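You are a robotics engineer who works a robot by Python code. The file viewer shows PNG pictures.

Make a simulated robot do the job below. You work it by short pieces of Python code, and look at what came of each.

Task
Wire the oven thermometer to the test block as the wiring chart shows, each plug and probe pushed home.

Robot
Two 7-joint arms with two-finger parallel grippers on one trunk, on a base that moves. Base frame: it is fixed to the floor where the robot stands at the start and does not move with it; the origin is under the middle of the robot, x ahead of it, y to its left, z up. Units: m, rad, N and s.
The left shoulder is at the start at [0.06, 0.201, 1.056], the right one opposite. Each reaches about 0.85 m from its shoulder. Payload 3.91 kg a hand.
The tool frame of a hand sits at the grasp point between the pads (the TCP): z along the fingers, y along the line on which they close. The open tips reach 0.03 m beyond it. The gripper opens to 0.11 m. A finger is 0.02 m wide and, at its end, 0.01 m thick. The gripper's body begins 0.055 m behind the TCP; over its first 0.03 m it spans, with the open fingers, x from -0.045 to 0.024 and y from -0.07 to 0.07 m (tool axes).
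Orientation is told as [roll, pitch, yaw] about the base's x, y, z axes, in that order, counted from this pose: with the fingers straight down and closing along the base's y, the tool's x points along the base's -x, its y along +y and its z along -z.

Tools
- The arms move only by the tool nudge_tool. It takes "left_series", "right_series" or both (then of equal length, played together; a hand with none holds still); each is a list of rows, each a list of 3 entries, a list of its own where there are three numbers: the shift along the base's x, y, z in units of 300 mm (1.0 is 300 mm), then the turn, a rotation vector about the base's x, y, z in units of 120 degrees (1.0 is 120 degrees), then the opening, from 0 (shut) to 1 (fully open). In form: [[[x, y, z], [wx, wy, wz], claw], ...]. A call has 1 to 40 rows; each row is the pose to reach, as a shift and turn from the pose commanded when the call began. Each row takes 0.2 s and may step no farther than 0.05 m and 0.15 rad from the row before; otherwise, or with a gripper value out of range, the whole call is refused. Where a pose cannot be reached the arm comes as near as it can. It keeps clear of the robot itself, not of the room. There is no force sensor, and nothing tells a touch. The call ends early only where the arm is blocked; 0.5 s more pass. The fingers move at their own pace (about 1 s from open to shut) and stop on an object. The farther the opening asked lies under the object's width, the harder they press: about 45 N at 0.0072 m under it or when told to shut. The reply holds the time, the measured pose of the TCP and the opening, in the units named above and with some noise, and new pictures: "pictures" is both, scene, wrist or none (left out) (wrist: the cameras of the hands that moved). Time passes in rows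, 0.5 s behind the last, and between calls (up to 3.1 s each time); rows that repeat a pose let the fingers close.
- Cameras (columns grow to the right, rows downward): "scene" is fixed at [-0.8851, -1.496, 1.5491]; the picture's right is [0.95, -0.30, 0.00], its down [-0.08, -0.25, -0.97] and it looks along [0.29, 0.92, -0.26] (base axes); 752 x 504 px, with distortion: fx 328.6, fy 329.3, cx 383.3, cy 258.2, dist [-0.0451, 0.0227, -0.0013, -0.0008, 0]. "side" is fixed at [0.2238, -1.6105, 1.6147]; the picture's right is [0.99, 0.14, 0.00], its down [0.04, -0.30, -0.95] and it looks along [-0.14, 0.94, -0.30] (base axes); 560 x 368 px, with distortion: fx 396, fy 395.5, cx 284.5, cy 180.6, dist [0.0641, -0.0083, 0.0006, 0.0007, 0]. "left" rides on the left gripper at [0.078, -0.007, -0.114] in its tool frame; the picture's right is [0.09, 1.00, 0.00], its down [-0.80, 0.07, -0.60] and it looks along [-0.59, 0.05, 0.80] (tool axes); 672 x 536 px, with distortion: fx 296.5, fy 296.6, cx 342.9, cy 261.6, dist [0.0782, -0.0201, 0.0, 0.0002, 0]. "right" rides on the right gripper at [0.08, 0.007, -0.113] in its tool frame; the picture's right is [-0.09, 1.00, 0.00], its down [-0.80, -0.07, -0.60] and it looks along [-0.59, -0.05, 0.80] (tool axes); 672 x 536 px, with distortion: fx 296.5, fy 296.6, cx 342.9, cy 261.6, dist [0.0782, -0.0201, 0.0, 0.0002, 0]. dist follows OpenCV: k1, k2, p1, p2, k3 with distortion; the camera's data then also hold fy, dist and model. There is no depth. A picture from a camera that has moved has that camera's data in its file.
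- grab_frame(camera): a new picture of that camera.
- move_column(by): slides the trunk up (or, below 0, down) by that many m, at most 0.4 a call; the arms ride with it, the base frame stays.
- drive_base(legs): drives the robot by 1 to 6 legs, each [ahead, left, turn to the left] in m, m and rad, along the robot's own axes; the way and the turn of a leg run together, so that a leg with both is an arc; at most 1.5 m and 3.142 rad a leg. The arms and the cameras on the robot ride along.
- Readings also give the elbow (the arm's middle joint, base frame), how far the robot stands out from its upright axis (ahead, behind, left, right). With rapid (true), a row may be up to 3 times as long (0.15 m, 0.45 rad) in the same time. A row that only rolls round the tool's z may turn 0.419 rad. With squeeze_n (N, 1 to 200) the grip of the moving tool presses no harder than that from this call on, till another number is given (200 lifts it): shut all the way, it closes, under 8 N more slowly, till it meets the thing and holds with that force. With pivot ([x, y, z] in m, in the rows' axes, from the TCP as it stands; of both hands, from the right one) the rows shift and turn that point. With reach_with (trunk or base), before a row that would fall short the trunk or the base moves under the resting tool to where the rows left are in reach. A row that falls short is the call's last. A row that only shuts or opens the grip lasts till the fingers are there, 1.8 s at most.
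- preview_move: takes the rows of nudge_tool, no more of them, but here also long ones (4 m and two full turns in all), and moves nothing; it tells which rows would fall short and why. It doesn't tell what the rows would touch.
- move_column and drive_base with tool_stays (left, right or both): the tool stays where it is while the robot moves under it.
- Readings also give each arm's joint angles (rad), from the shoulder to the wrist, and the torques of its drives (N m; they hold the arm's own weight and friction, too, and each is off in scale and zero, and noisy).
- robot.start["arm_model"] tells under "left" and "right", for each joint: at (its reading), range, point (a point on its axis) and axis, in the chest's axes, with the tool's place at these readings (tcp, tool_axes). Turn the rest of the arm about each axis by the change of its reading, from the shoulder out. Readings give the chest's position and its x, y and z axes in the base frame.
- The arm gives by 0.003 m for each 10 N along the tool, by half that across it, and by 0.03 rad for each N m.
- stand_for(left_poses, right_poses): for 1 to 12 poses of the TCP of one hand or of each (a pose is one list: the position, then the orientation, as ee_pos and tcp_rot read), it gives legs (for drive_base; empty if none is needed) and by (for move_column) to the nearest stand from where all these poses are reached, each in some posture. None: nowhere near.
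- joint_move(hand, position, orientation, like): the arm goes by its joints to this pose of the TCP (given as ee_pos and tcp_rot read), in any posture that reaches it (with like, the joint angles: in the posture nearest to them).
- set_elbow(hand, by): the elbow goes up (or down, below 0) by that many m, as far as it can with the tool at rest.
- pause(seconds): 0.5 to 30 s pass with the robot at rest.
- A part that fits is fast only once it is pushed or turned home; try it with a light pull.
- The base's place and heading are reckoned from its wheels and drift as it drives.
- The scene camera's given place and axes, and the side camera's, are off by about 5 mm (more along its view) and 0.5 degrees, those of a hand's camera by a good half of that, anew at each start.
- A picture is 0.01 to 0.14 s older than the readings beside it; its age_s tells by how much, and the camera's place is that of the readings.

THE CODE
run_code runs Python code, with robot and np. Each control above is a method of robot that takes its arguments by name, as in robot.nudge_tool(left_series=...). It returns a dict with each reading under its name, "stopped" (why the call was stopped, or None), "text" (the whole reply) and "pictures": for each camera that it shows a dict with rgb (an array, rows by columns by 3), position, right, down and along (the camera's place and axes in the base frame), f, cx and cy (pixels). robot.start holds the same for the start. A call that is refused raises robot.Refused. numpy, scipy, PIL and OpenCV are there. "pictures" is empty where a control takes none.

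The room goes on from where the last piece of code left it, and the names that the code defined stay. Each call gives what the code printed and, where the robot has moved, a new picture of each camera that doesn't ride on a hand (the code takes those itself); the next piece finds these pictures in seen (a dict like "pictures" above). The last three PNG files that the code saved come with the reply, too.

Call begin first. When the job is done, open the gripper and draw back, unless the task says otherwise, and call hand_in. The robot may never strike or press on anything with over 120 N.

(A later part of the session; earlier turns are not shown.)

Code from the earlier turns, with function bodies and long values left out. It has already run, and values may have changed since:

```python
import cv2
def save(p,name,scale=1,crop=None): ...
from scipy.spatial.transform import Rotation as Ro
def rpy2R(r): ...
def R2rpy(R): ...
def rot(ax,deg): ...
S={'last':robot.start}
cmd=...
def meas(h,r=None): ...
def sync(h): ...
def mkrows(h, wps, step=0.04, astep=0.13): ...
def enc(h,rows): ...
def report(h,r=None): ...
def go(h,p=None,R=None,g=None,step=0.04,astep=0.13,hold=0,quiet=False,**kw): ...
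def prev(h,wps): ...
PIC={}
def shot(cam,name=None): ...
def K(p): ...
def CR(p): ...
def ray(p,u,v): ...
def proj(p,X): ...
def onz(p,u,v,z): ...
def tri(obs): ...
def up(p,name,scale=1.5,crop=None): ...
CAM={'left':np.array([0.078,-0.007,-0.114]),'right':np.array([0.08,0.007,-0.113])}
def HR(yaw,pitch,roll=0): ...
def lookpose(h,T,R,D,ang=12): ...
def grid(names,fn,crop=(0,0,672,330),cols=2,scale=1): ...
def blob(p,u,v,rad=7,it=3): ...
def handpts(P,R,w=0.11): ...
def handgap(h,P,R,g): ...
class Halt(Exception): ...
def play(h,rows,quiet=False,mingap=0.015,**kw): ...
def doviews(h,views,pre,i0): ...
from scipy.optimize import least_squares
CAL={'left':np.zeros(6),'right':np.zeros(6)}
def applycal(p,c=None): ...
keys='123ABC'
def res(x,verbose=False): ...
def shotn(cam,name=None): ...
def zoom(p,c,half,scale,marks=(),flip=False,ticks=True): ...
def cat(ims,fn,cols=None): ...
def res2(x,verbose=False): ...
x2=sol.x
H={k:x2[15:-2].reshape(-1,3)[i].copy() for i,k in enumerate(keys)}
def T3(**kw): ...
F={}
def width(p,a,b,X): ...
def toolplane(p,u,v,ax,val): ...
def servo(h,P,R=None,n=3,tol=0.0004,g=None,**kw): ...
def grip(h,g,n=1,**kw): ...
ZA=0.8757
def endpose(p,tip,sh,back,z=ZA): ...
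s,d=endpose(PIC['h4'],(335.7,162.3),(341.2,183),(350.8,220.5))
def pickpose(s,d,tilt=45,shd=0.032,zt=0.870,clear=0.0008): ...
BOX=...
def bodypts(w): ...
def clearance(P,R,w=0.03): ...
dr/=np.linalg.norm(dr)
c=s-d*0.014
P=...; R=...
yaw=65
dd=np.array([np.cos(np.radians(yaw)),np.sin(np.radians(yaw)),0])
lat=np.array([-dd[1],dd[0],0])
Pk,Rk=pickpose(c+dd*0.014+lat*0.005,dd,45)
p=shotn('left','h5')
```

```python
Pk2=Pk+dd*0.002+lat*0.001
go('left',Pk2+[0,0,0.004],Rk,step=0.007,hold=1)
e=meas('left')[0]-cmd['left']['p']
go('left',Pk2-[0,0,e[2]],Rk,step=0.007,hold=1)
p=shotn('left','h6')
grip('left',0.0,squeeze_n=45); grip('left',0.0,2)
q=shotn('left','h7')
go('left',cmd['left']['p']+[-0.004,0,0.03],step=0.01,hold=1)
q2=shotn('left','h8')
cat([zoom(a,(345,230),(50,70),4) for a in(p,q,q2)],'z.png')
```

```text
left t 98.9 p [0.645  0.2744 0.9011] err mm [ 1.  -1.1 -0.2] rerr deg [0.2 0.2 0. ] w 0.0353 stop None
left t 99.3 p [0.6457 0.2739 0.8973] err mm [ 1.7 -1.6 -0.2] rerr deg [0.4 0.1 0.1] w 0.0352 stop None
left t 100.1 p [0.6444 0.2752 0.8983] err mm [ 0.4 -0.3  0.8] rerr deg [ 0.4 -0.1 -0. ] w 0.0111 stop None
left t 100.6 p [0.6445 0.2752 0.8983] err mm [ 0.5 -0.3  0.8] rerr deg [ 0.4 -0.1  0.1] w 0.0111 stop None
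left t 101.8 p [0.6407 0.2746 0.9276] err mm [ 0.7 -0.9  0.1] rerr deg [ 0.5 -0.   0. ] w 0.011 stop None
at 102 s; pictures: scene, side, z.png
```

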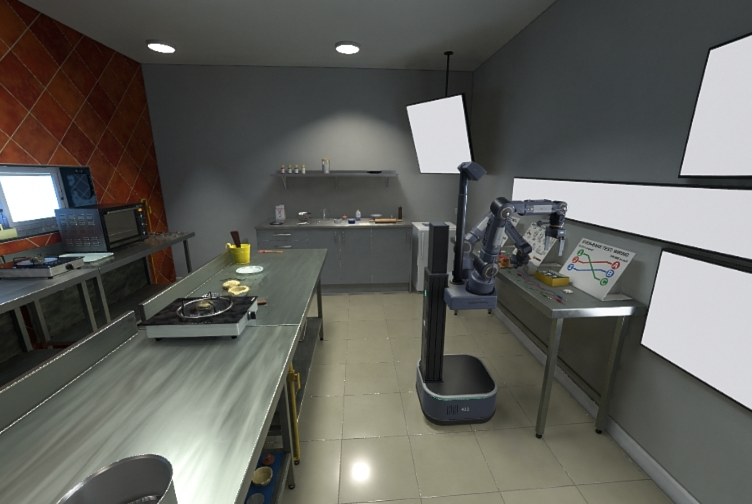

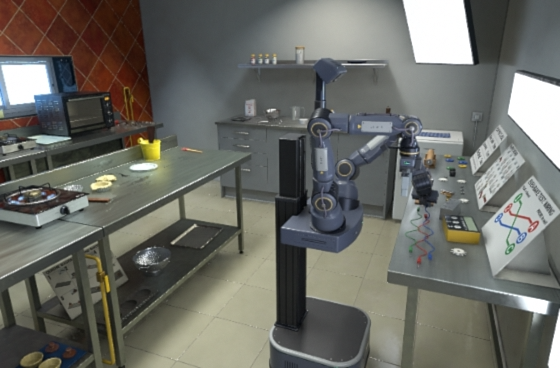

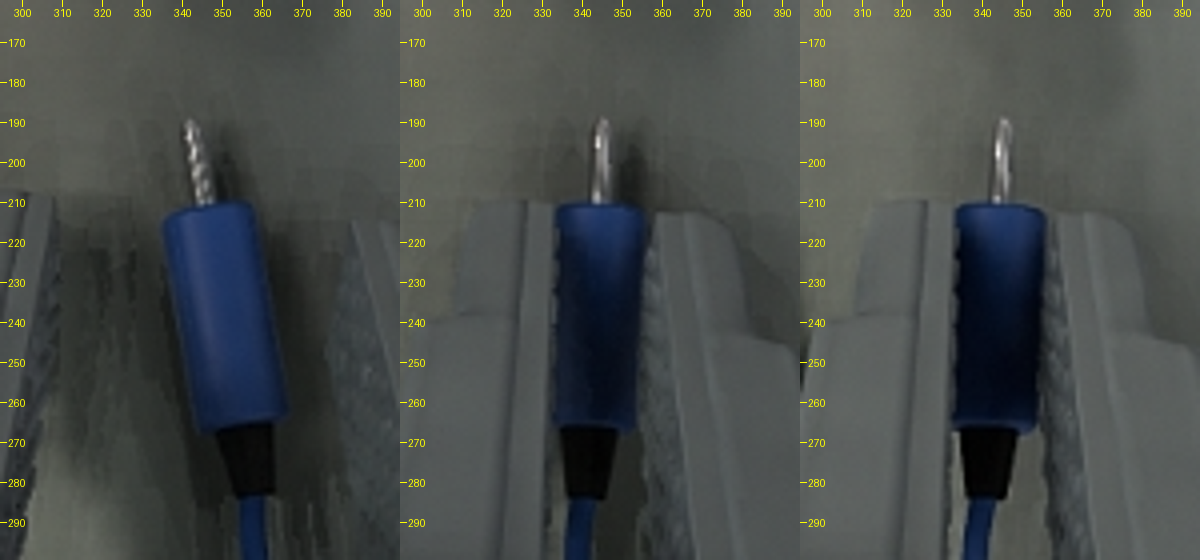

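```python
def inhand(p,tip,z=ZA):
    P,R=p['tool']; t=onz(p,*tip,z); d=R@np.array([1,0,1.]); d[2]=0; d/=np.linalg.norm(d)
    return R.T@(t-P),R.T@d
IH={}
IH['tip'],IH['d']=inhand(PIC['h7'],(345.5,188.5)); print(IH)
def inspose(phi,tipw):
    R=HR(phi,-45); a=R@IH['d']; b=np.array([0,0,-1.]); v=np.cross(a,b)
    R=Ro.from_rotvec(v/max(np.linalg.norm(v),1e-9)*np.arctan2(np.linalg.norm(v),a@b)).as_matrix()@R
    return np.array(tipw)-R@IH['tip'],R
PHI=-80
Pi,Ri=inspose(PHI,H['3']+[0,0,0.04]); print(Pi,clearance(Pi,Ri))
w=[([0.63,0.24,0.975],HR(-112,35),None),([0.63,0.16,1.0],HR(-100,0),None),([0.66,0.08,1.02],HR(-85,-35),None),(Pi,Ri,None)]
prev('left',[(a,b) for a,b,_ in w]); print([clearance(np.array(a),b) for a,b,_ in w])
play('left',mkrows('left',w[:2],0.025,0.1))
p=shotn('left'); save(p,'l.png',1.5,(0,0,672,340))
p=shotn('right'); save(p,'r.png',1.5,(0,0,672,340))
```

```text
{'tip': array([0.01428219, 0.00040216, 0.04670699]), 'd': array([7.01709513e-01, 1.60078642e-05, 7.12463164e-01])}
[0.7053778  0.02129094 1.00799994] {'block': 0.084, 'therm': 0.09, 'jig': 0.231, 'jigh': 0.204, 'mast': 0.273, 'table': 0.143}
every row is in reach
[{'block': 0.085, 'therm': 0.074, 'jig': 0.202, 'jigh': 0.166, 'mast': 0.233, 'table': 0.124}, {'block': 0.126, 'therm': 0.129, 'jig': 0.246, 'jigh': 0.187, 'mast': 0.234, 'table': 0.185}, {'block': 0.119, 'therm': 0.125, 'jig': 0.217, 'jigh': 0.176, 'mast': 0.239, 'table': 0.179}, {'block': 0.084, 'therm': 0.09, 'jig': 0.231, 'jigh': 0.204, 'mast': 0.273, 'table': 0.143}]
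left t 104.3 p [0.6304 0.1588 1.0001] err mm [ 0.4 -1.2  0.1] rerr deg [ 0.2 -0.2  0. ] w 0.011 stop None
at 104 s; pictures: scene, side, l.png, r.png
```

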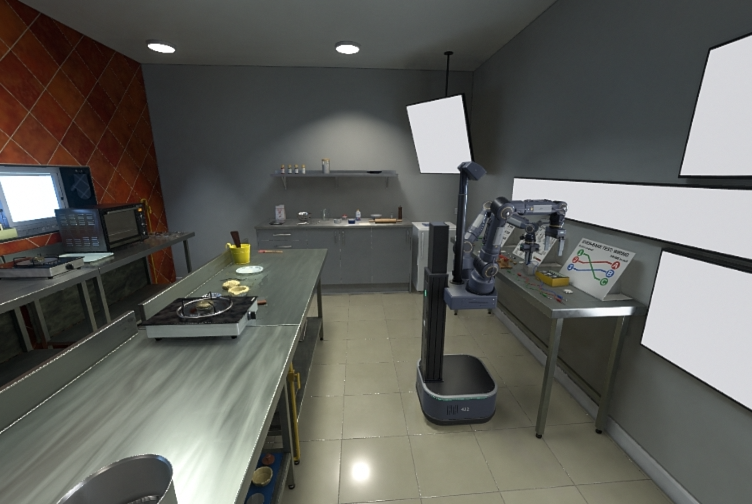

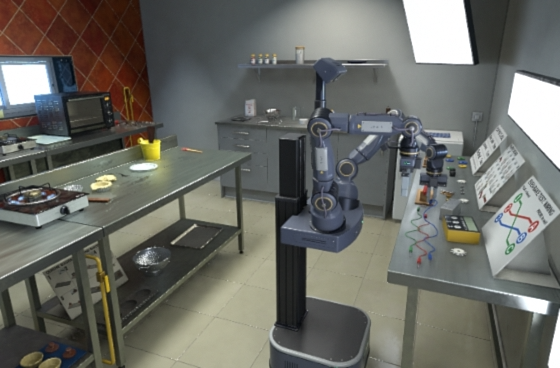

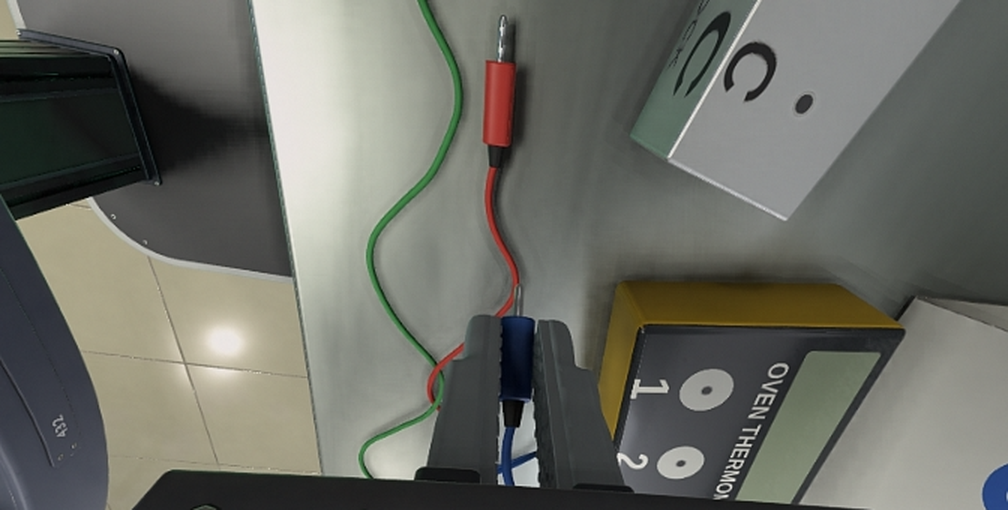

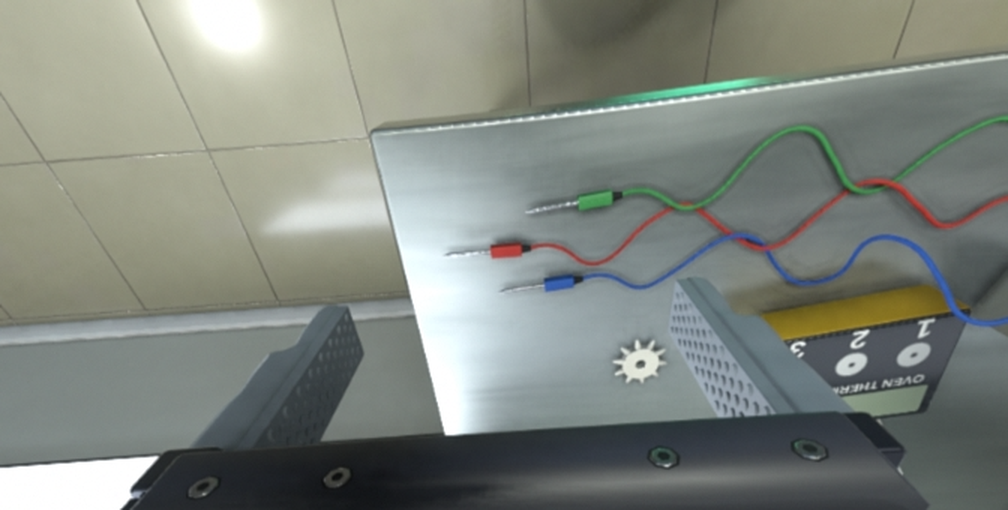

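```python
play('left',mkrows('left',w[2:],0.025,0.1))
print(S['last']['left_joint angles'],S['last']['left_elbow'])
for yaw,pt,D,ang in[(10,-45,0.22,8),(20,-45,0.2,6),(30,-45,0.2,6),(20,-55,0.2,6),(30,-55,0.19,6),(40,-55,0.19,6)]:
    R=HR(yaw,pt); P=lookpose('right',H['3']+[0,0,0.015],R,D,ang); print(yaw,pt,D,np.round(P,3),round(handgap('right',P,R,0.1),3),clearance(P,R))
p=shotn('left'); save(p,'l.png',1.5,(0,0,672,340))
p=shotn('right'); save(p,'r.png',1.5,(0,0,672,340))
```

```text
left t 107.0 p [0.7049 0.02   1.0078] err mm [-0.5 -1.3 -0.2] rerr deg [ 0.5 -0.   0.2] w 0.011 stop None
[0.265, 0.876, 0.822, 1.517, -0.564, 0.602, -0.581] [0.5267, 0.4262, 1.2365]
10 -45 0.22 [ 0.672 -0.015  1.049] -0.025 {'block': 0.232, 'therm': 0.153, 'jig': 0.39, 'jigh': 0.364, 'mast': 0.443, 'table': 0.182}
20 -45 0.2 [ 0.694 -0.014  1.042] -0.028 {'block': 0.231, 'therm': 0.141, 'jig': 0.394, 'jigh': 0.368, 'mast': 0.444, 'table': 0.176}
30 -45 0.2 [ 0.697 -0.016  1.042] -0.018 {'block': 0.242, 'therm': 0.141, 'jig': 0.406, 'jigh': 0.377, 'mast': 0.452, 'table': 0.176}
20 -55 0.2 [ 0.678 -0.02   1.037] -0.018 {'block': 0.236, 'therm': 0.133, 'jig': 0.398, 'jigh': 0.376, 'mast': 0.456, 'table': 0.146}
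30 -55 0.19 [ 0.689 -0.021  1.033] -0.013 {'block': 0.243, 'therm': 0.125, 'jig': 0.408, 'jigh': 0.383, 'mast': 0.463, 'table': 0.141}
40 -55 0.19 [ 0.693 -0.024  1.033] -0.005 {'block': 0.255, 'therm': 0.125, 'jig': 0.421, 'jigh': 0.394, 'mast': 0.476, 'table': 0.141}
at 107 s; pictures: scene, side, l.png, r.png
```

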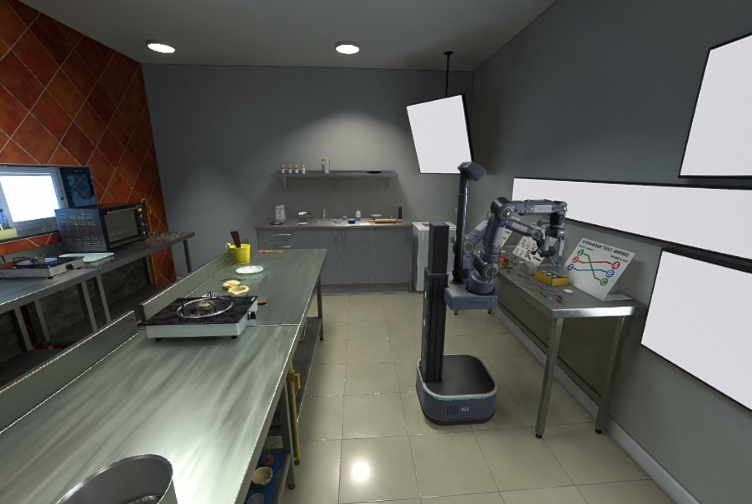

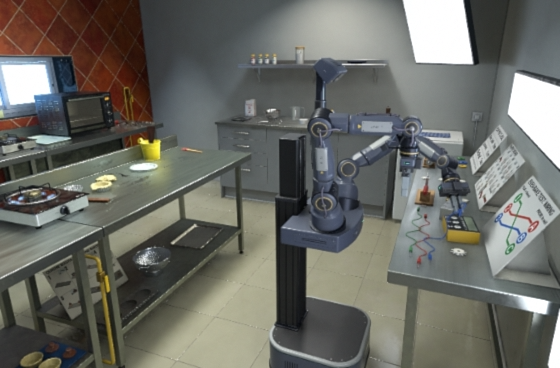

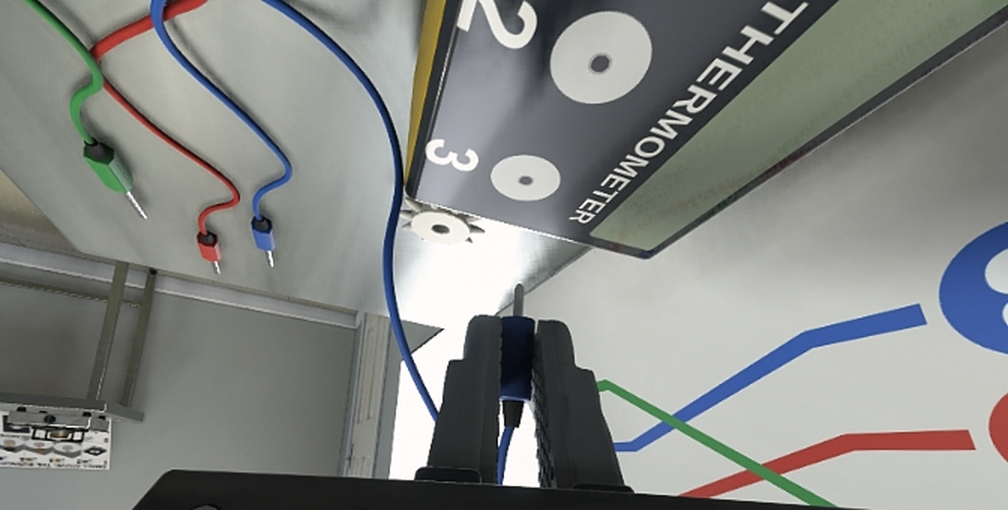

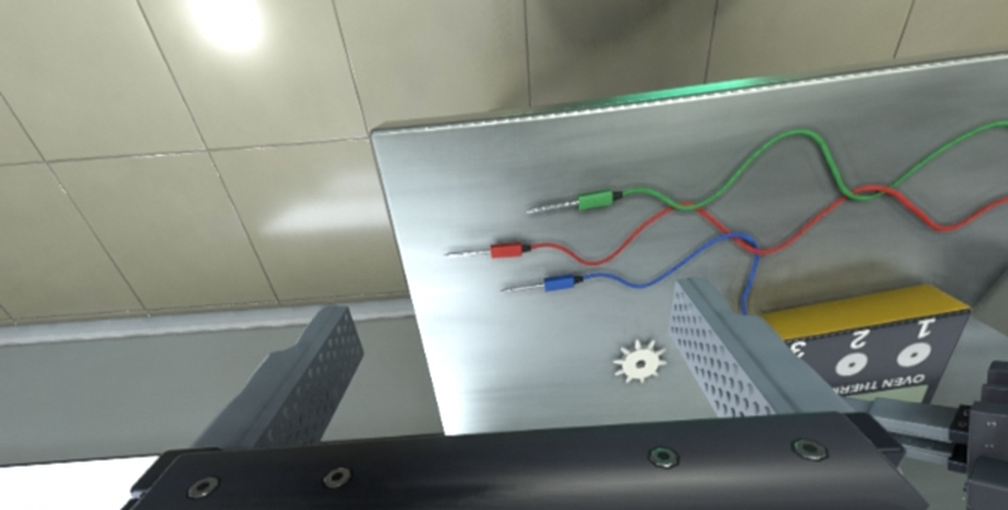

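```python
def campose(h,C,R): return np.array(C)-R@CAM[h]
R=HR(-22,-45); P=campose('right',[0.505,-0.045,1.055],R); print(P,handgap('right',P,R,0.1),clearance(P,R))
sync('right')
go('right',[0.56,-0.15,1.12],HR(-20,-25),0.1)
go('right',P,R,hold=1)
Pi,Ri=inspose(PHI,H['3']+[0,0,0.012])
go('left',Pi,Ri,step=0.01,hold=2)
def pinw(h='left'):
    P,R=meas(h); return P+R@IH['tip'],R@IH['d']
def both(k,h='left',L=0.014,half=(35,45),sc=8):
    ims=[]; t,d=pinw(h)
    for cam in('left','right'):
        p=shotn(cam,cam[0].upper()); uv=proj(p,[t,t-d*L,H[k]])
        ims.append(zoom(p,(uv[1]+uv[2])/2,half,sc,[(*uv[0],'magenta'),(*uv[1],'magenta'),(*uv[2],'cyan')])); print(cam,np.round(uv,1).tolist())
    cat(ims,'z.png')
both('3'); save(PIC['R'],'r.png',1.5,(0,0,672,340))
```

```text
[ 0.62891203 -0.10261345  1.03166548] 0.023724836204543076 {'block': 0.272, 'therm': 0.145, 'jig': 0.438, 'jigh': 0.419, 'mast': 0.509, 'table': 0.165}
right t 109.0 p [ 0.5602 -0.1503  1.1189] err mm [ 0.2 -0.3 -1.1] rerr deg [-0.   0.2  0.2] w 0.0112 stop None
right t 110.5 p [ 0.6289 -0.1015  1.0294] err mm [-0.   1.1 -2.3] rerr deg [-0.3 -0.2 -0. ] w 0.0112 stop None
left t 111.5 p [0.705  0.02   0.9796] err mm [-0.4 -1.3 -0.4] rerr deg [ 0.5 -0.   0.2] w 0.011 stop None
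left [[345.1, 189.0], [343.5, 214.2], [347.2, 168.2]]
right [[545.1, 79.2], [548.2, 101.9], [544.3, 60.7]]
at 112 s; pictures: scene, side, z.png, r.png
```

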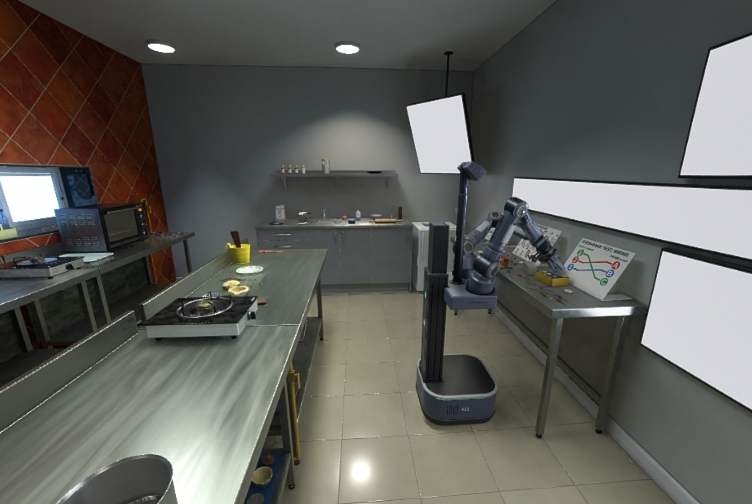

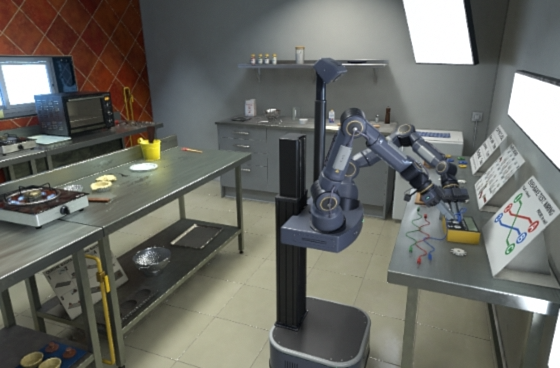

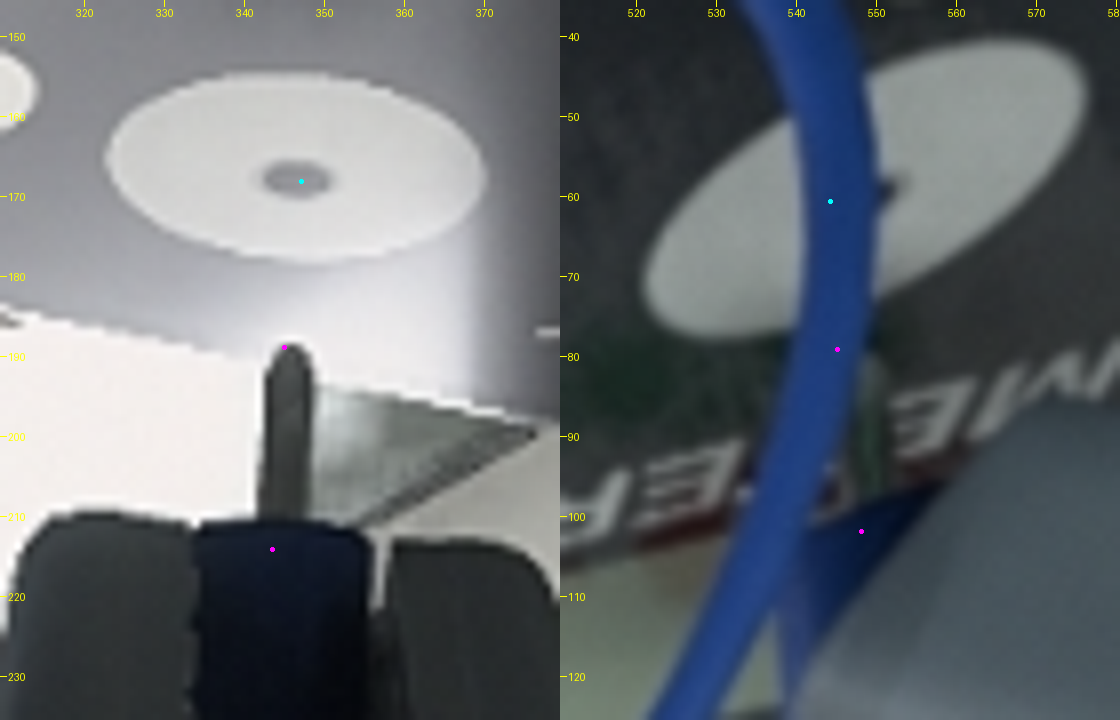

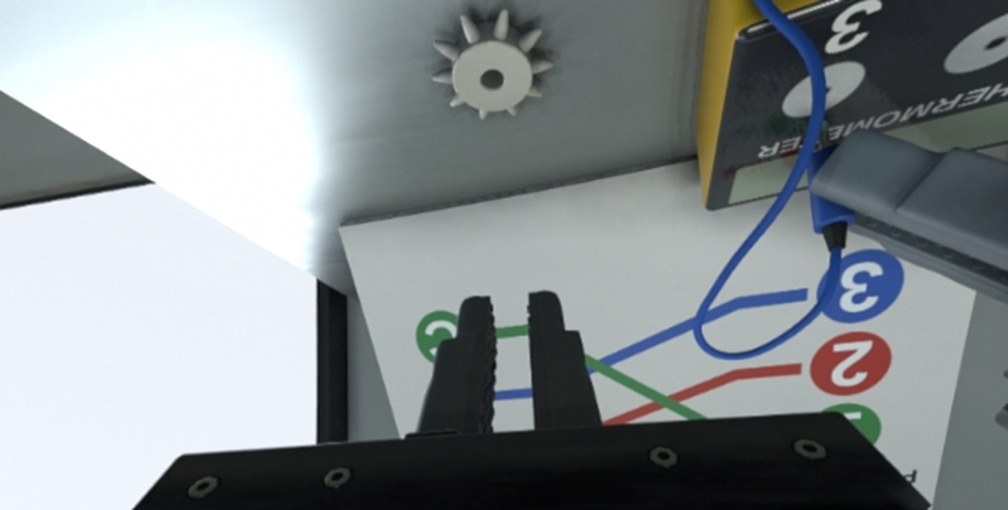

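```python
R=HR(2,-52); P=campose('right',[0.535,-0.12,1.025],R); print(P,handgap('right',P,R,0.1),clearance(P,R))
go('right',[0.645,-0.125,1.03],HR(-10,-48))
go('right',P,R,hold=2)
both('3'); save(PIC['R'],'r.png',1.5,(0,0,672,340))
```

```text
[ 0.67345818 -0.1221692   1.01847111] 0.054109685419417054 {'block': 0.289, 'therm': 0.127, 'jig': 0.464, 'jigh': 0.451, 'mast': 0.544, 'table': 0.134}
right t 112.4 p [ 0.6456 -0.1267  1.0287] err mm [ 0.6 -1.7 -1.3] rerr deg [-0.1  0.1  0.3] w 0.0112 stop None
right t 113.4 p [ 0.6751 -0.1232  1.0176] err mm [ 1.6 -1.  -0.9] rerr deg [0.  0.  0.3] w 0.0112 stop None
left [[345.1, 188.9], [343.6, 214.2], [347.7, 167.2]]
right [[552.3, 86.3], [553.8, 111.9], [552.2, 64.9]]
at 113 s; pictures: scene, side, z.png, r.png
```

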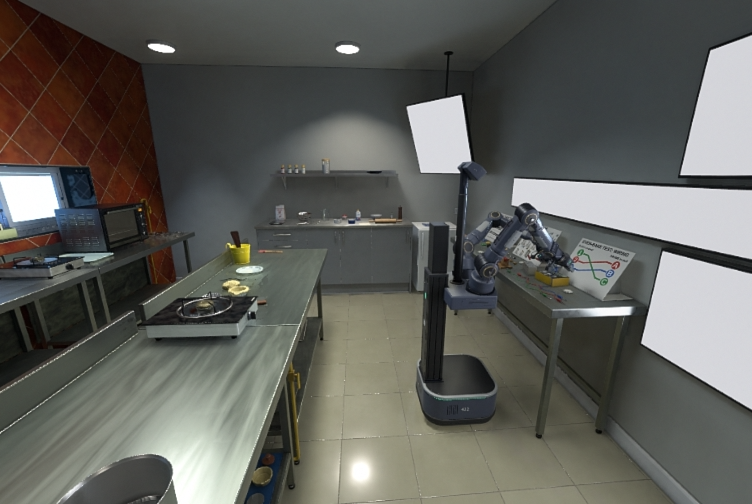

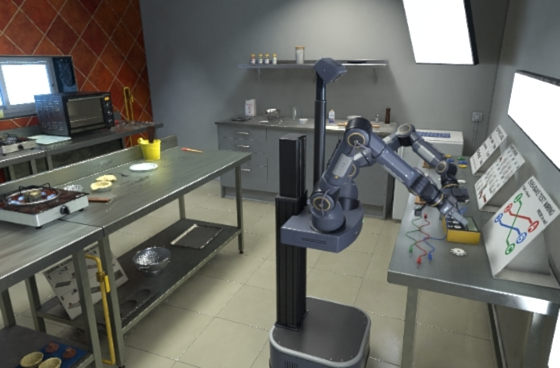

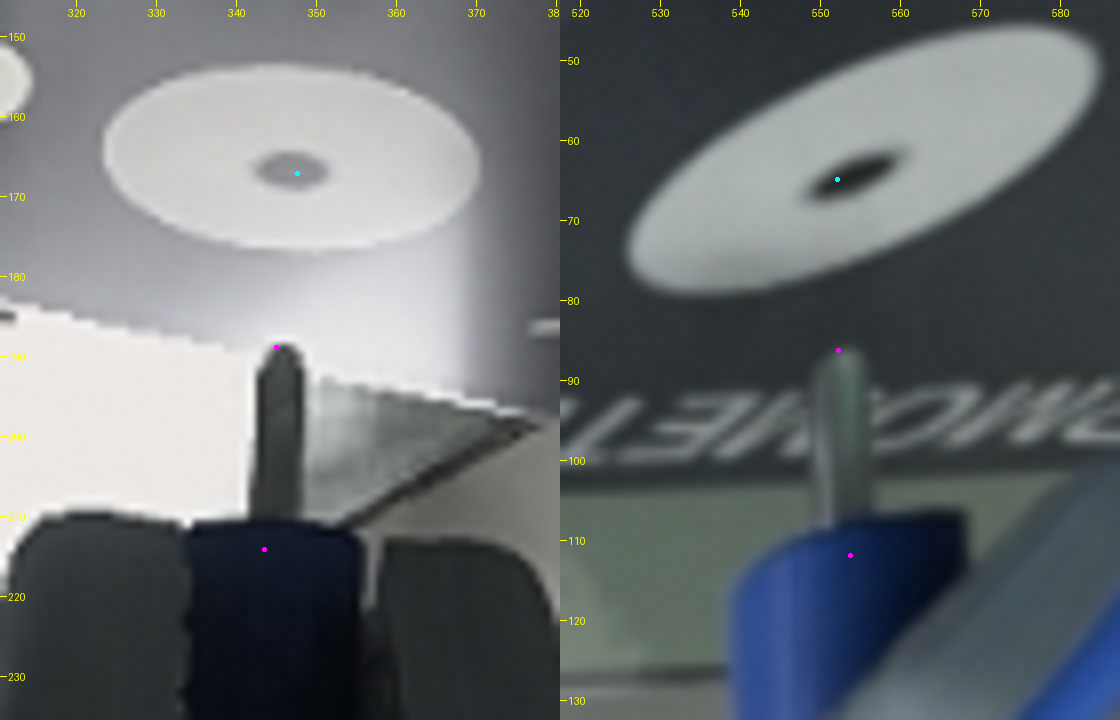

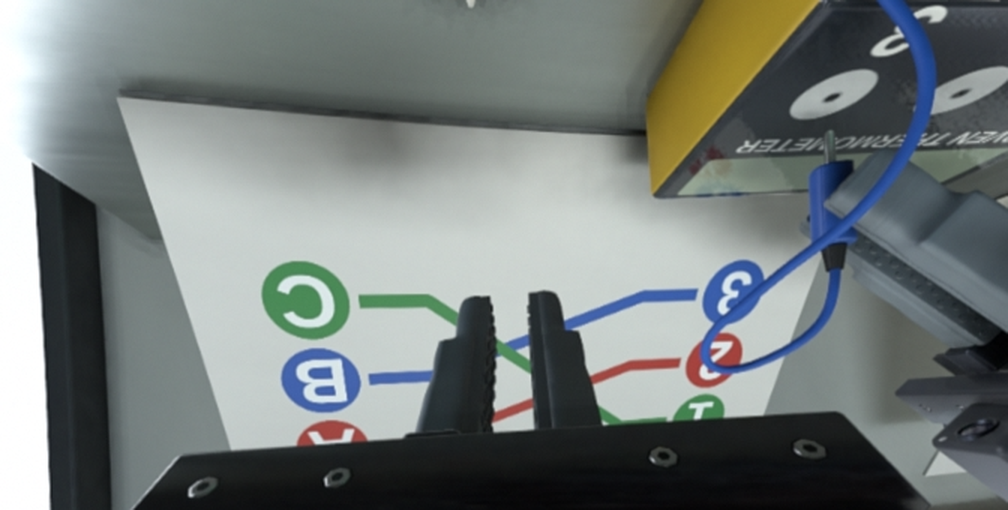

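```python
t,d=pinw()
ims=[]
for n in 'LR':
    uv=proj(PIC[n],[t,t-d*0.014,t-d*0.042,t-d*0.051]); print(np.round(uv,1).tolist())
    ims.append(zoom(PIC[n],(uv[0]+uv[3])/2,(30,62),8,[(*u,'magenta') for u in uv]))
cat(ims,'z.png')
```

```text
[[345.1, 188.9], [343.6, 214.2], [340.4, 266.5], [339.3, 284.0]]
[[552.3, 86.3], [553.8, 111.9], [556.9, 162.8], [558.0, 179.2]]
at 113 s; pictures: z.png
```

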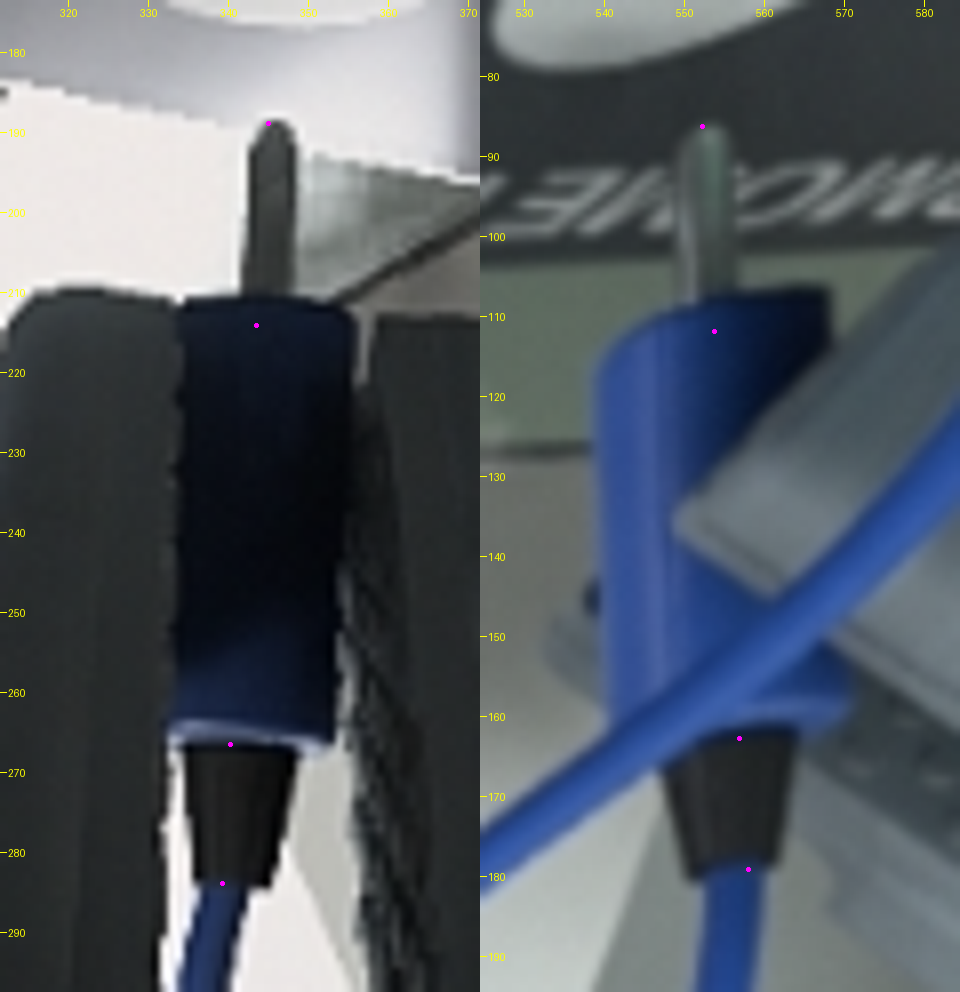

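```python
def fix(k,tipL,tipR,bootL,bootR,holeL,holeR,h='left'):
    L,R_=PIC['L'],PIC['R']
    t,e1=tri([(L,*tipL),(R_,*tipR)]); ho,e3=tri([(L,*holeL),(R_,*holeR)])
    P,R=PIC['L' if h=='left' else 'R']['tool']
    print('tip-hole mm',np.round((t-ho)*1000,2),'tip vs model',np.round((t-P-R@IH['tip'])*1000,1),'hole vs model',np.round((ho-H[k])*1000,1),e1,e3)
    IH['tip']=R.T@(t-P); IH['hole']=ho
    if bootL:
        b,e2=tri([(L,*bootL),(R_,*bootR)]); d=(t-b)/np.linalg.norm(t-b); IH['d']=R.T@d
        print('dir deg',np.round(np.degrees(d[:2]),2),'len',np.linalg.norm(t-b).round(4),e2)
def state(h='left'):
    t,d=pinw(h); print('t',S['last']['t'],'tip-hole mm',np.round((t-IH['hole'])*1000,2),'tilt',np.round(np.degrees(d[:2]),2),'w',S['last'][h+'_grip_width'],'tq',S['last'][h+'_joint torques'])
    return t-IH['hole']
def aim(z,h='left',n=4,tol=0.0003,rotfix=True):
    for i in range(n):
        t,d=pinw(h); e=IH['hole']+[0,0,z]-t
        v=np.cross(d,[0,0,-1.])
        if i>0 and np.linalg.norm(e[:2])<tol and abs(e[2])<0.001: break
        gain=1 if i==0 else 0.7
        c=cmd[h]; dR=Ro.from_rotvec(v*gain if (rotfix and np.linalg.norm(v)>0.008) else [0,0,0]).as_matrix()
        arm=meas(h)[1]@IH['tip']
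        go(h,c['p']+e*gain+arm-dR@arm,dR@c['R'],step=0.005,hold=2,quiet=True); state(h)
fix('3',(345.7,188.3),(552.4,85.7),(340.5,284),(556.4,179.5),(346.8,166.7),(554.3,64.6))
aim(0.004)
def both(k,h='left',L=0.014,half=(35,35),sc=8,marks=True):
    ims=[]; t,d=pinw(h); ho=IH.get('hole',H[k])
    for cam in('left','right'):
        p=shotn(cam,cam[0].upper()); uv=proj(p,[t,t-d*L,ho])
        ims.append(zoom(p,uv[2]+[0,half[1]*0.4],half,sc,[(*uv[0],'magenta'),(*uv[1],'magenta'),(*uv[2],'cyan')] if marks else [])); print(cam,np.round(uv,1).tolist())
    cat(ims,'z.png')
both('3')
```

```text
tip-hole mm [ 0.37 -1.51 11.28] tip vs model [ 0.2  0.2 -0.4] hole vs model [-0.6  0.7  0.2] [array([-0.1, -0.1]), array([-0.1,  0.2])] [array([0.1, 0.1]), array([ 0.1, -0.2])]
dir deg [-0.52  1.08] len 0.0513 [array([0., 0.]), array([ 0., -0.])]
t 114.2 tip-hole mm [0.79 1.16 3.81] tilt [ 0.19 -0.14] w 0.011 tq [-4.99, -14.07, 7.14, -4.05, 0.24, -0.61, 0.02]
t 114.9 tip-hole mm [-0.94 -0.11  3.03] tilt [ 0.08 -0.22] w 0.011 tq [-5.06, -14.47, 6.93, -3.92, 0.21, -0.68, 0.04]
t 115.6 tip-hole mm [ 0.76 -0.71  4.23] tilt [ 0.08 -0.22] w 0.011 tq [-5.18, -14.51, 6.9, -4.11, 0.21, -0.69, 0.04]
t 116.3 tip-hole mm [ 0.76 -0.71  4.23] tilt [ 0.08 -0.22] w 0.011 tq [-5.05, -14.59, 7.0, -3.84, 0.21, -0.7, 0.05]
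left [[349.5, 188.2], [348.2, 213.6], [348.8, 179.9]]
right [[553.4, 73.0], [555.1, 98.5], [555.3, 64.1]]
at 116 s; pictures: scene, side, z.png
```

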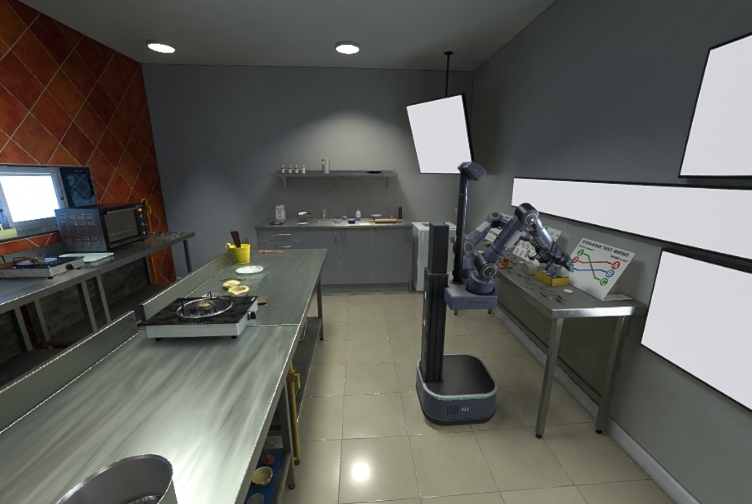

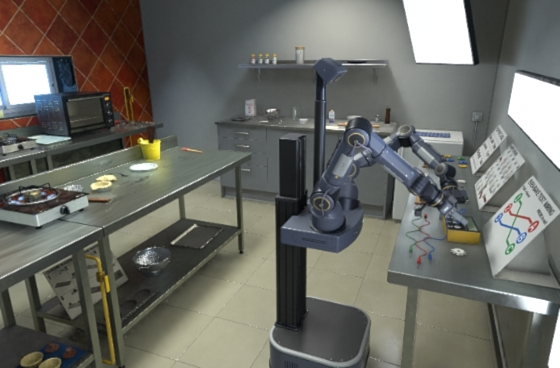

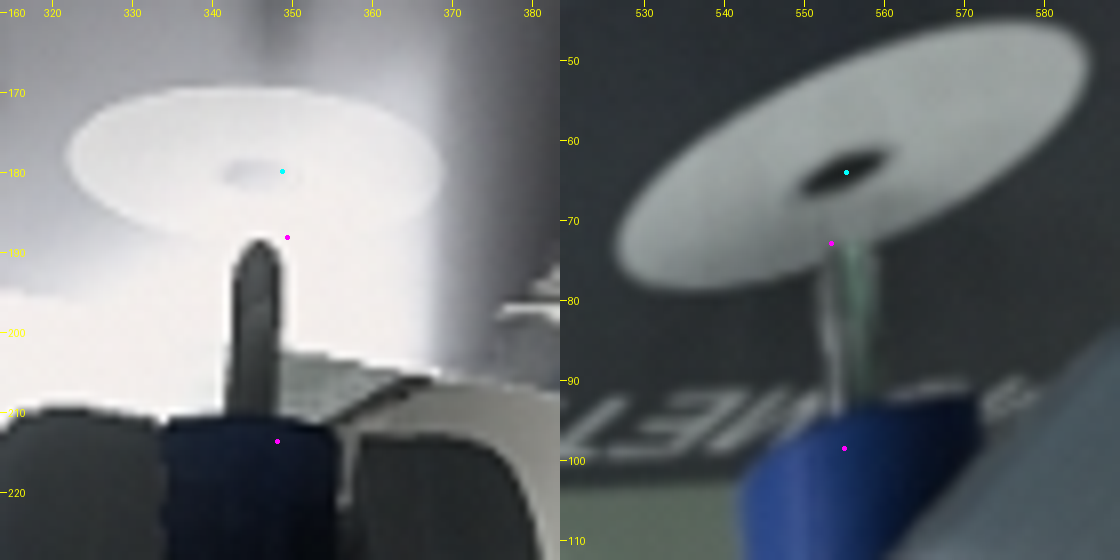

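```python
for n,p in PIC.items():
    if 'tool' in p and p['cam']=='left':
        P,R=p['tool']; o,M=p['raw']; print(n,np.round(R.T@(o-P)*1000,1),np.round(M[2]@R,4))
print(meas('left')[0],S['last']['left_joint angles'])
for i in range(2):
    r=robot.pause(seconds=0.5); S['last']=r; state(); p=shotn('left'); print(p['raw'][0],r['left_joint angles'])
```

```text
cl4 [  77.4   -6.5 -113.7] [-0.5934  0.0539  0.8031]
chk [  76.6   -6.8 -114.3] [-0.5919  0.0518  0.8044]
cl5 [  76.3   -8.  -113. ] [-0.5915  0.0531  0.8045]
cl6 [  77.2   -6.  -114.6] [-0.5927  0.0508  0.8038]
cl7 [  77.9   -6.4 -112.6] [-0.5938  0.0529  0.8029]
cl8 [  76.7   -5.9 -113.3] [-0.5924  0.0524  0.8039]
cl9 [  75.4   -5.  -114.3] [-0.5906  0.052   0.8053]
cl10 [  76.7   -8.  -112.9] [-0.5944  0.0534  0.8024]
pl0 [  76.9   -6.7 -113.6] [-0.5945  0.054   0.8023]
pl1 [  78.1   -6.4 -115.1] [-0.5921  0.0517  0.8042]
pl2 [  77.9   -6.6 -113.4] [-0.5928  0.0557  0.8034]
h1 [  79.3   -5.9 -115.8] [-0.5908  0.0515  0.8052]
h2 [  79.4   -5.6 -114.2] [-0.5903  0.0514  0.8055]
h3 [  78.8   -7.2 -114.6] [-0.5943  0.0508  0.8026]
h4 [  78.7   -4.8 -114.5] [-0.5913  0.0534  0.8047]
h5 [  79.    -6.5 -113.2] [-0.5913  0.0511  0.8048]
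h6 [  79.5   -6.7 -113.4] [-0.5904  0.0535  0.8053]
h7 [  77.4   -5.3 -114.6] [-0.5929  0.052   0.8036]
h8 [  77.2   -5.9 -112.7] [-0.591   0.0534  0.8049]
L [  76.9   -7.3 -114. ] [-0.5912  0.0532  0.8048]
[0.7048 0.0217 0.9725] [0.295, 0.923, 0.794, 1.562, -0.59, 0.503, -0.609]
t 116.8 tip-hole mm [ 0.76 -0.71  4.23] tilt [ 0.08 -0.22] w 0.011 tq [-4.98, -14.39, 6.84, -3.95, 0.24, -0.66, 0.05]
[0.6738 0.1535 0.9977] [0.295, 0.923, 0.794, 1.562, -0.59, 0.503, -0.609]
t 117.3 tip-hole mm [ 0.76 -0.71  4.23] tilt [ 0.08 -0.22] w 0.011 tq [-5.14, -14.4, 6.96, -4.01, 0.22, -0.69, 0.05]
[0.6738 0.1535 0.9977] [0.295, 0.923, 0.794, 1.562, -0.59, 0.503, -0.609]
at 117 s; pictures: scene, side
```

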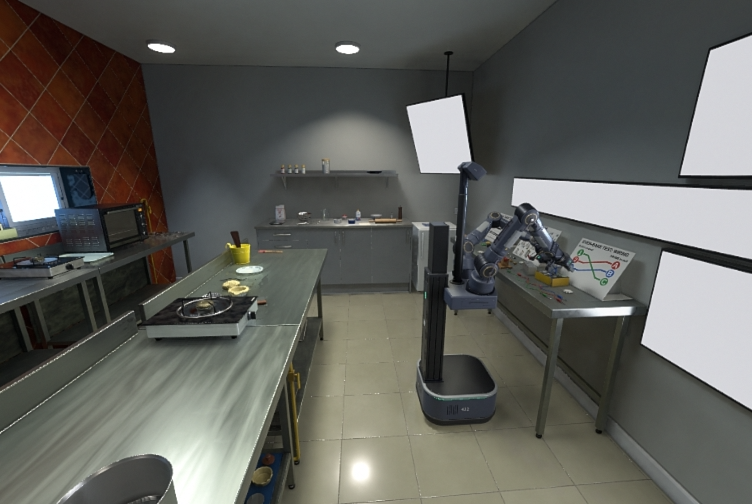

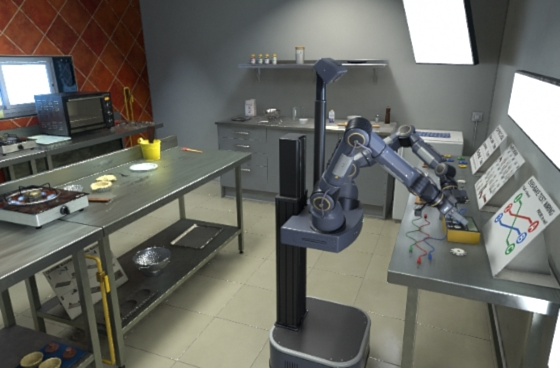

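```python
REL={}
for h in('left','right'):
    L=[p for n,p in PIC.items() if 'tool' in p and p['cam']==h and n not in('cr6','cr7','cr8')]
    REL[h]=(np.mean([p['tool'][1].T@(p['raw'][0]-p['tool'][0]) for p in L],0),Ro.from_matrix([p['raw'][1]@p['tool'][1] for p in L]).mean().as_matrix())
    print(h,len(L),np.round(REL[h][0],4),np.round(REL[h][1],3))
def toolfromcam(p):
    o,M=p['raw']; c,Q=REL[p['cam']]; R=M.T@Q; return o-R@c,R
for n,p in PIC.items():
    if 'raw' in p and p['cam'] in REL: p['tool']=toolfromcam(p)
sol=least_squares(res2,x2,x_scale=0.001,loss='soft_l1',f_scale=0.7); x3=sol.x; res2(x3,True)
print(np.round(x3[:6],4),np.round(x3[6:12],4),np.round(x3[12:15],4),x3[-2:]); print(np.round(x3[15:-2].reshape(-1,3),4)); print(np.std(sol.fun))
```

```text
left 20 [ 0.0777 -0.0064 -0.1139] [[ 0.088  0.996 -0.   ]
 [-0.801  0.07  -0.595]
 [-0.592  0.053  0.804]]
right 7 [ 0.0789  0.0068 -0.1124] [[-0.088  0.996  0.   ]
 [-0.801 -0.071 -0.594]
 [-0.592 -0.053  0.804]]
cl0 {'1': [0.2, 0.2], '2': [0.2, 0.2], '3': [-0.2, 0.0], 'C': [-0.4, -0.3], 'B': [-0.3, -0.6], 'A': [-0.1, -0.6]}
cl1 {'1': [-0.4, -0.1], '2': [-0.7, -0.2], 'C': [0.0, 0.0], 'B': [0.3, 0.4]}
cl2 {'1': [1.2, 0.3], '2': [0.7, 0.3], 'C': [2.1, -0.1]}
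cl3 {'1': [0.9, 0.1], '2': [1.1, 0.0], '3': [1.1, 0.0], 'C': [-0.2, 0.6], 'B': [-0.2, 0.8], 'A': [-0.2, 0.9]}
cl4 {'C': [-0.1, -1.0], 'B': [-0.1, -0.4], 'A': [0.4, -0.3]}
cl5 {'C': [-0.5, 0.0], 'B': [-0.2, 0.3], 'A': [0.1, 0.6]}
cl6 {'C': [0.8, 0.7], 'B': [0.2, 0.7], 'A': [-0.0, 0.6]}
cl7 {'1': [-0.5, 0.6], '2': [-0.6, 0.6], '3': [-1.0, 0.5], 'C': [-0.5, 0.4], 'B': [-0.5, 0.2], 'A': [-0.3, 0.1]}
cl8 {'1': [0.0, 0.6], '2': [0.2, 0.3], '3': [0.3, 0.1]}
cl9 {'1': [-1.0, -0.4], '2': [-0.6, -0.5], '3': [-0.7, -0.5]}
cl10 {'1': [0.5, -0.6], '2': [0.3, -0.7], '3': [0.0, -0.9], 'C': [0.7, -0.4], 'B': [1.1, -0.3]}
chk {'1': [0.2, -0.7], '2': [-0.2, -0.7], 'C': [-0.1, -0.7], 'B': [-0.1, -0.5], 'A': [0.1, -0.6]}
cr1 {'1': [-0.9, -0.1], '2': [-0.2, -0.1], '3': [0.0, 0.2]}
cr2 {'1': [-0.4, 0.1], '2': [-0.5, 0.0], '3': [-0.6, -0.1]}
cr3 {'1': [0.9, 0.0], '2': [1.1, -0.0], '3': [1.1, 0.0], 'C': [0.5, 0.4]}
cr4 {'1': [0.4, 0.2], '2': [0.3, 0.5], '3': [0.0, 0.5], 'C': [-0.2, -0.2], 'B': [-0.2, -0.5], 'A': [-0.1, -0.7]}
cr5 {'1': [-0.3, -0.1], '2': [-0.0, -0.1], '3': [0.1, -0.2], 'C': [-0.7, -0.0], 'B': [-0.4, 0.2]}
pl1 {'C': [0.1, -0.2], 'B': [0.9, -2.2]}
cl9 [[0.3, 0.1], [0.1, 0.2], [-1.7, 0.5], [-1.8, 0.5]]
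cr1 [[0.1, -0.2], [0.3, -0.3], [-0.3, 0.3], [0.2, 0.4]]
[-0.0028 -0.004   0.0079 -0.0059 -0.0129  0.0016] [-0.0003  0.0064  0.0042 -0.0041 -0.0107  0.0007] [ 0.0002  0.0001 -0.0016] [0.00946893 0.02840127]
[[ 7.214e-01  9.910e-02  9.252e-01]
 [ 7.158e-01  4.920e-02  9.254e-01]
 [ 7.102e-01 -7.000e-04  9.255e-01]
 [ 7.747e-01  3.034e-01  9.312e-01]
 [ 7.513e-01  2.592e-01  9.310e-01]
 [ 7.280e-01  2.151e-01  9.307e-01]]
0.5516964098023742
at 117 s; pictures: none, as the robot has not moved
```

```python
CAL['left']=x3[:6].copy();CAL['right']=x3[6:12].copy()
H={k:x3[15:-2].reshape(-1,3)[i].copy() for i,k in enumerate(keys)}
for n in list(PIC):
    if 'raw' in PIC[n] and PIC[n]['cam'] in CAL: PIC[n]=applycal(PIC[n])
def shotn(cam,name=None):
    p=dict(shot(cam)); p['cam']=cam; p['raw']=(np.array(p['position']),CR(p))
    if cam in cmd: p['tool']=toolfromcam(p); p=applycal(p)
    if name: PIC[name]=p
    return p
def tool(h): return shotn(h)['tool']
def pinw(h='left'):
    P,R=tool(h); return P+R@IH['tip'],R@IH['d']
def sync(h):
    cmd[h]['p'],cmd[h]['R']=tool(h)
def report(h,r=None):
    r=r or S['last']; p,R=tool(h); c=cmd[h]
    print(h,'t',r['t'],'p',np.round(p,4),'err mm',np.round((p-c['p'])*1000,1),'rerr deg',np.round(np.degrees(Ro.from_matrix(R@c['R'].T).as_rotvec()),1),'w',r[h+'_grip_width'],'stop',r['stopped'])
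both('3',marks=False)
fix('3',(345.8,188.3),(555.1,71.8),None,None,(345.3,180.3),(555.1,64.0))
sync('left'); state()
```

```text
left [[347.1, 187.4], [345.7, 212.7], [348.2, 178.0]]
right [[552.4, 74.2], [554.0, 100.0], [554.2, 65.3]]
tip-hole mm [ 0.41 -0.06  4.16] tip vs model [-1.1  0.3  0.2] hole vs model [-2.6 -0.4  0.2] [array([-0.6, -1.1]), array([-0.7,  1.4])] [array([-0.4, -0.7]), array([-0.5,  0.9])]
t 117.3 tip-hole mm [ 0.41 -0.06  4.16] tilt [ 0.07 -0.15] w 0.011 tq [-5.14, -14.4, 6.96, -4.01, 0.22, -0.69, 0.05]
at 117 s; pictures: z.png
```

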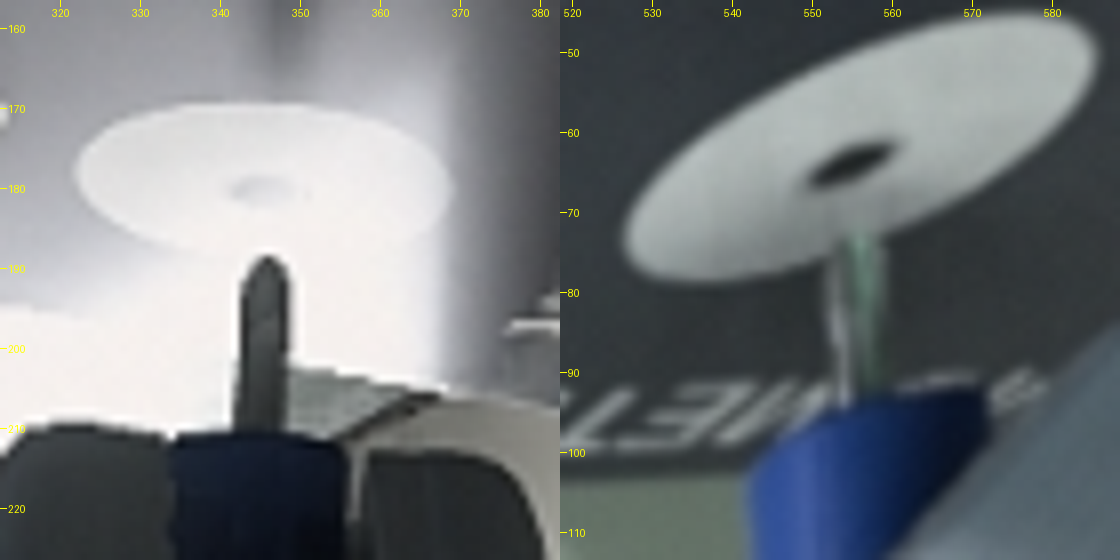

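```python
def rel(h,d,step=0.002,hold=1,**kw): return go(h,cmd[h]['p']+np.array(d)/1000,None,step=step,hold=hold,**kw)
rel('left',[-0.4,0,-1.5]); rel('left',[0,0,-6.5]); state()
both('3',marks=False)
```

```text
left t 117.8 p [0.7034 0.0222 0.9708] err mm [-0.2  1.1 -0.7] rerr deg [-0. -0.  0.] w 0.011 stop None
left t 118.9 p [0.7042 0.0221 0.9637] err mm [ 0.6  0.9 -1.3] rerr deg [-0.1 -0.1  0. ] w 0.011 stop None
t 118.9 tip-hole mm [ 0.65  0.77 -5.09] tilt [ 0.17 -0.3 ] w 0.011 tq [-4.34, -13.61, 6.33, -3.0, 0.17, -0.43, 0.02]
left [[345.2, 187.2], [343.8, 212.7], [343.2, 196.8]]
right [[554.9, 56.2], [556.6, 82.1], [554.8, 64.9]]
at 119 s; pictures: scene, side, z.png
```

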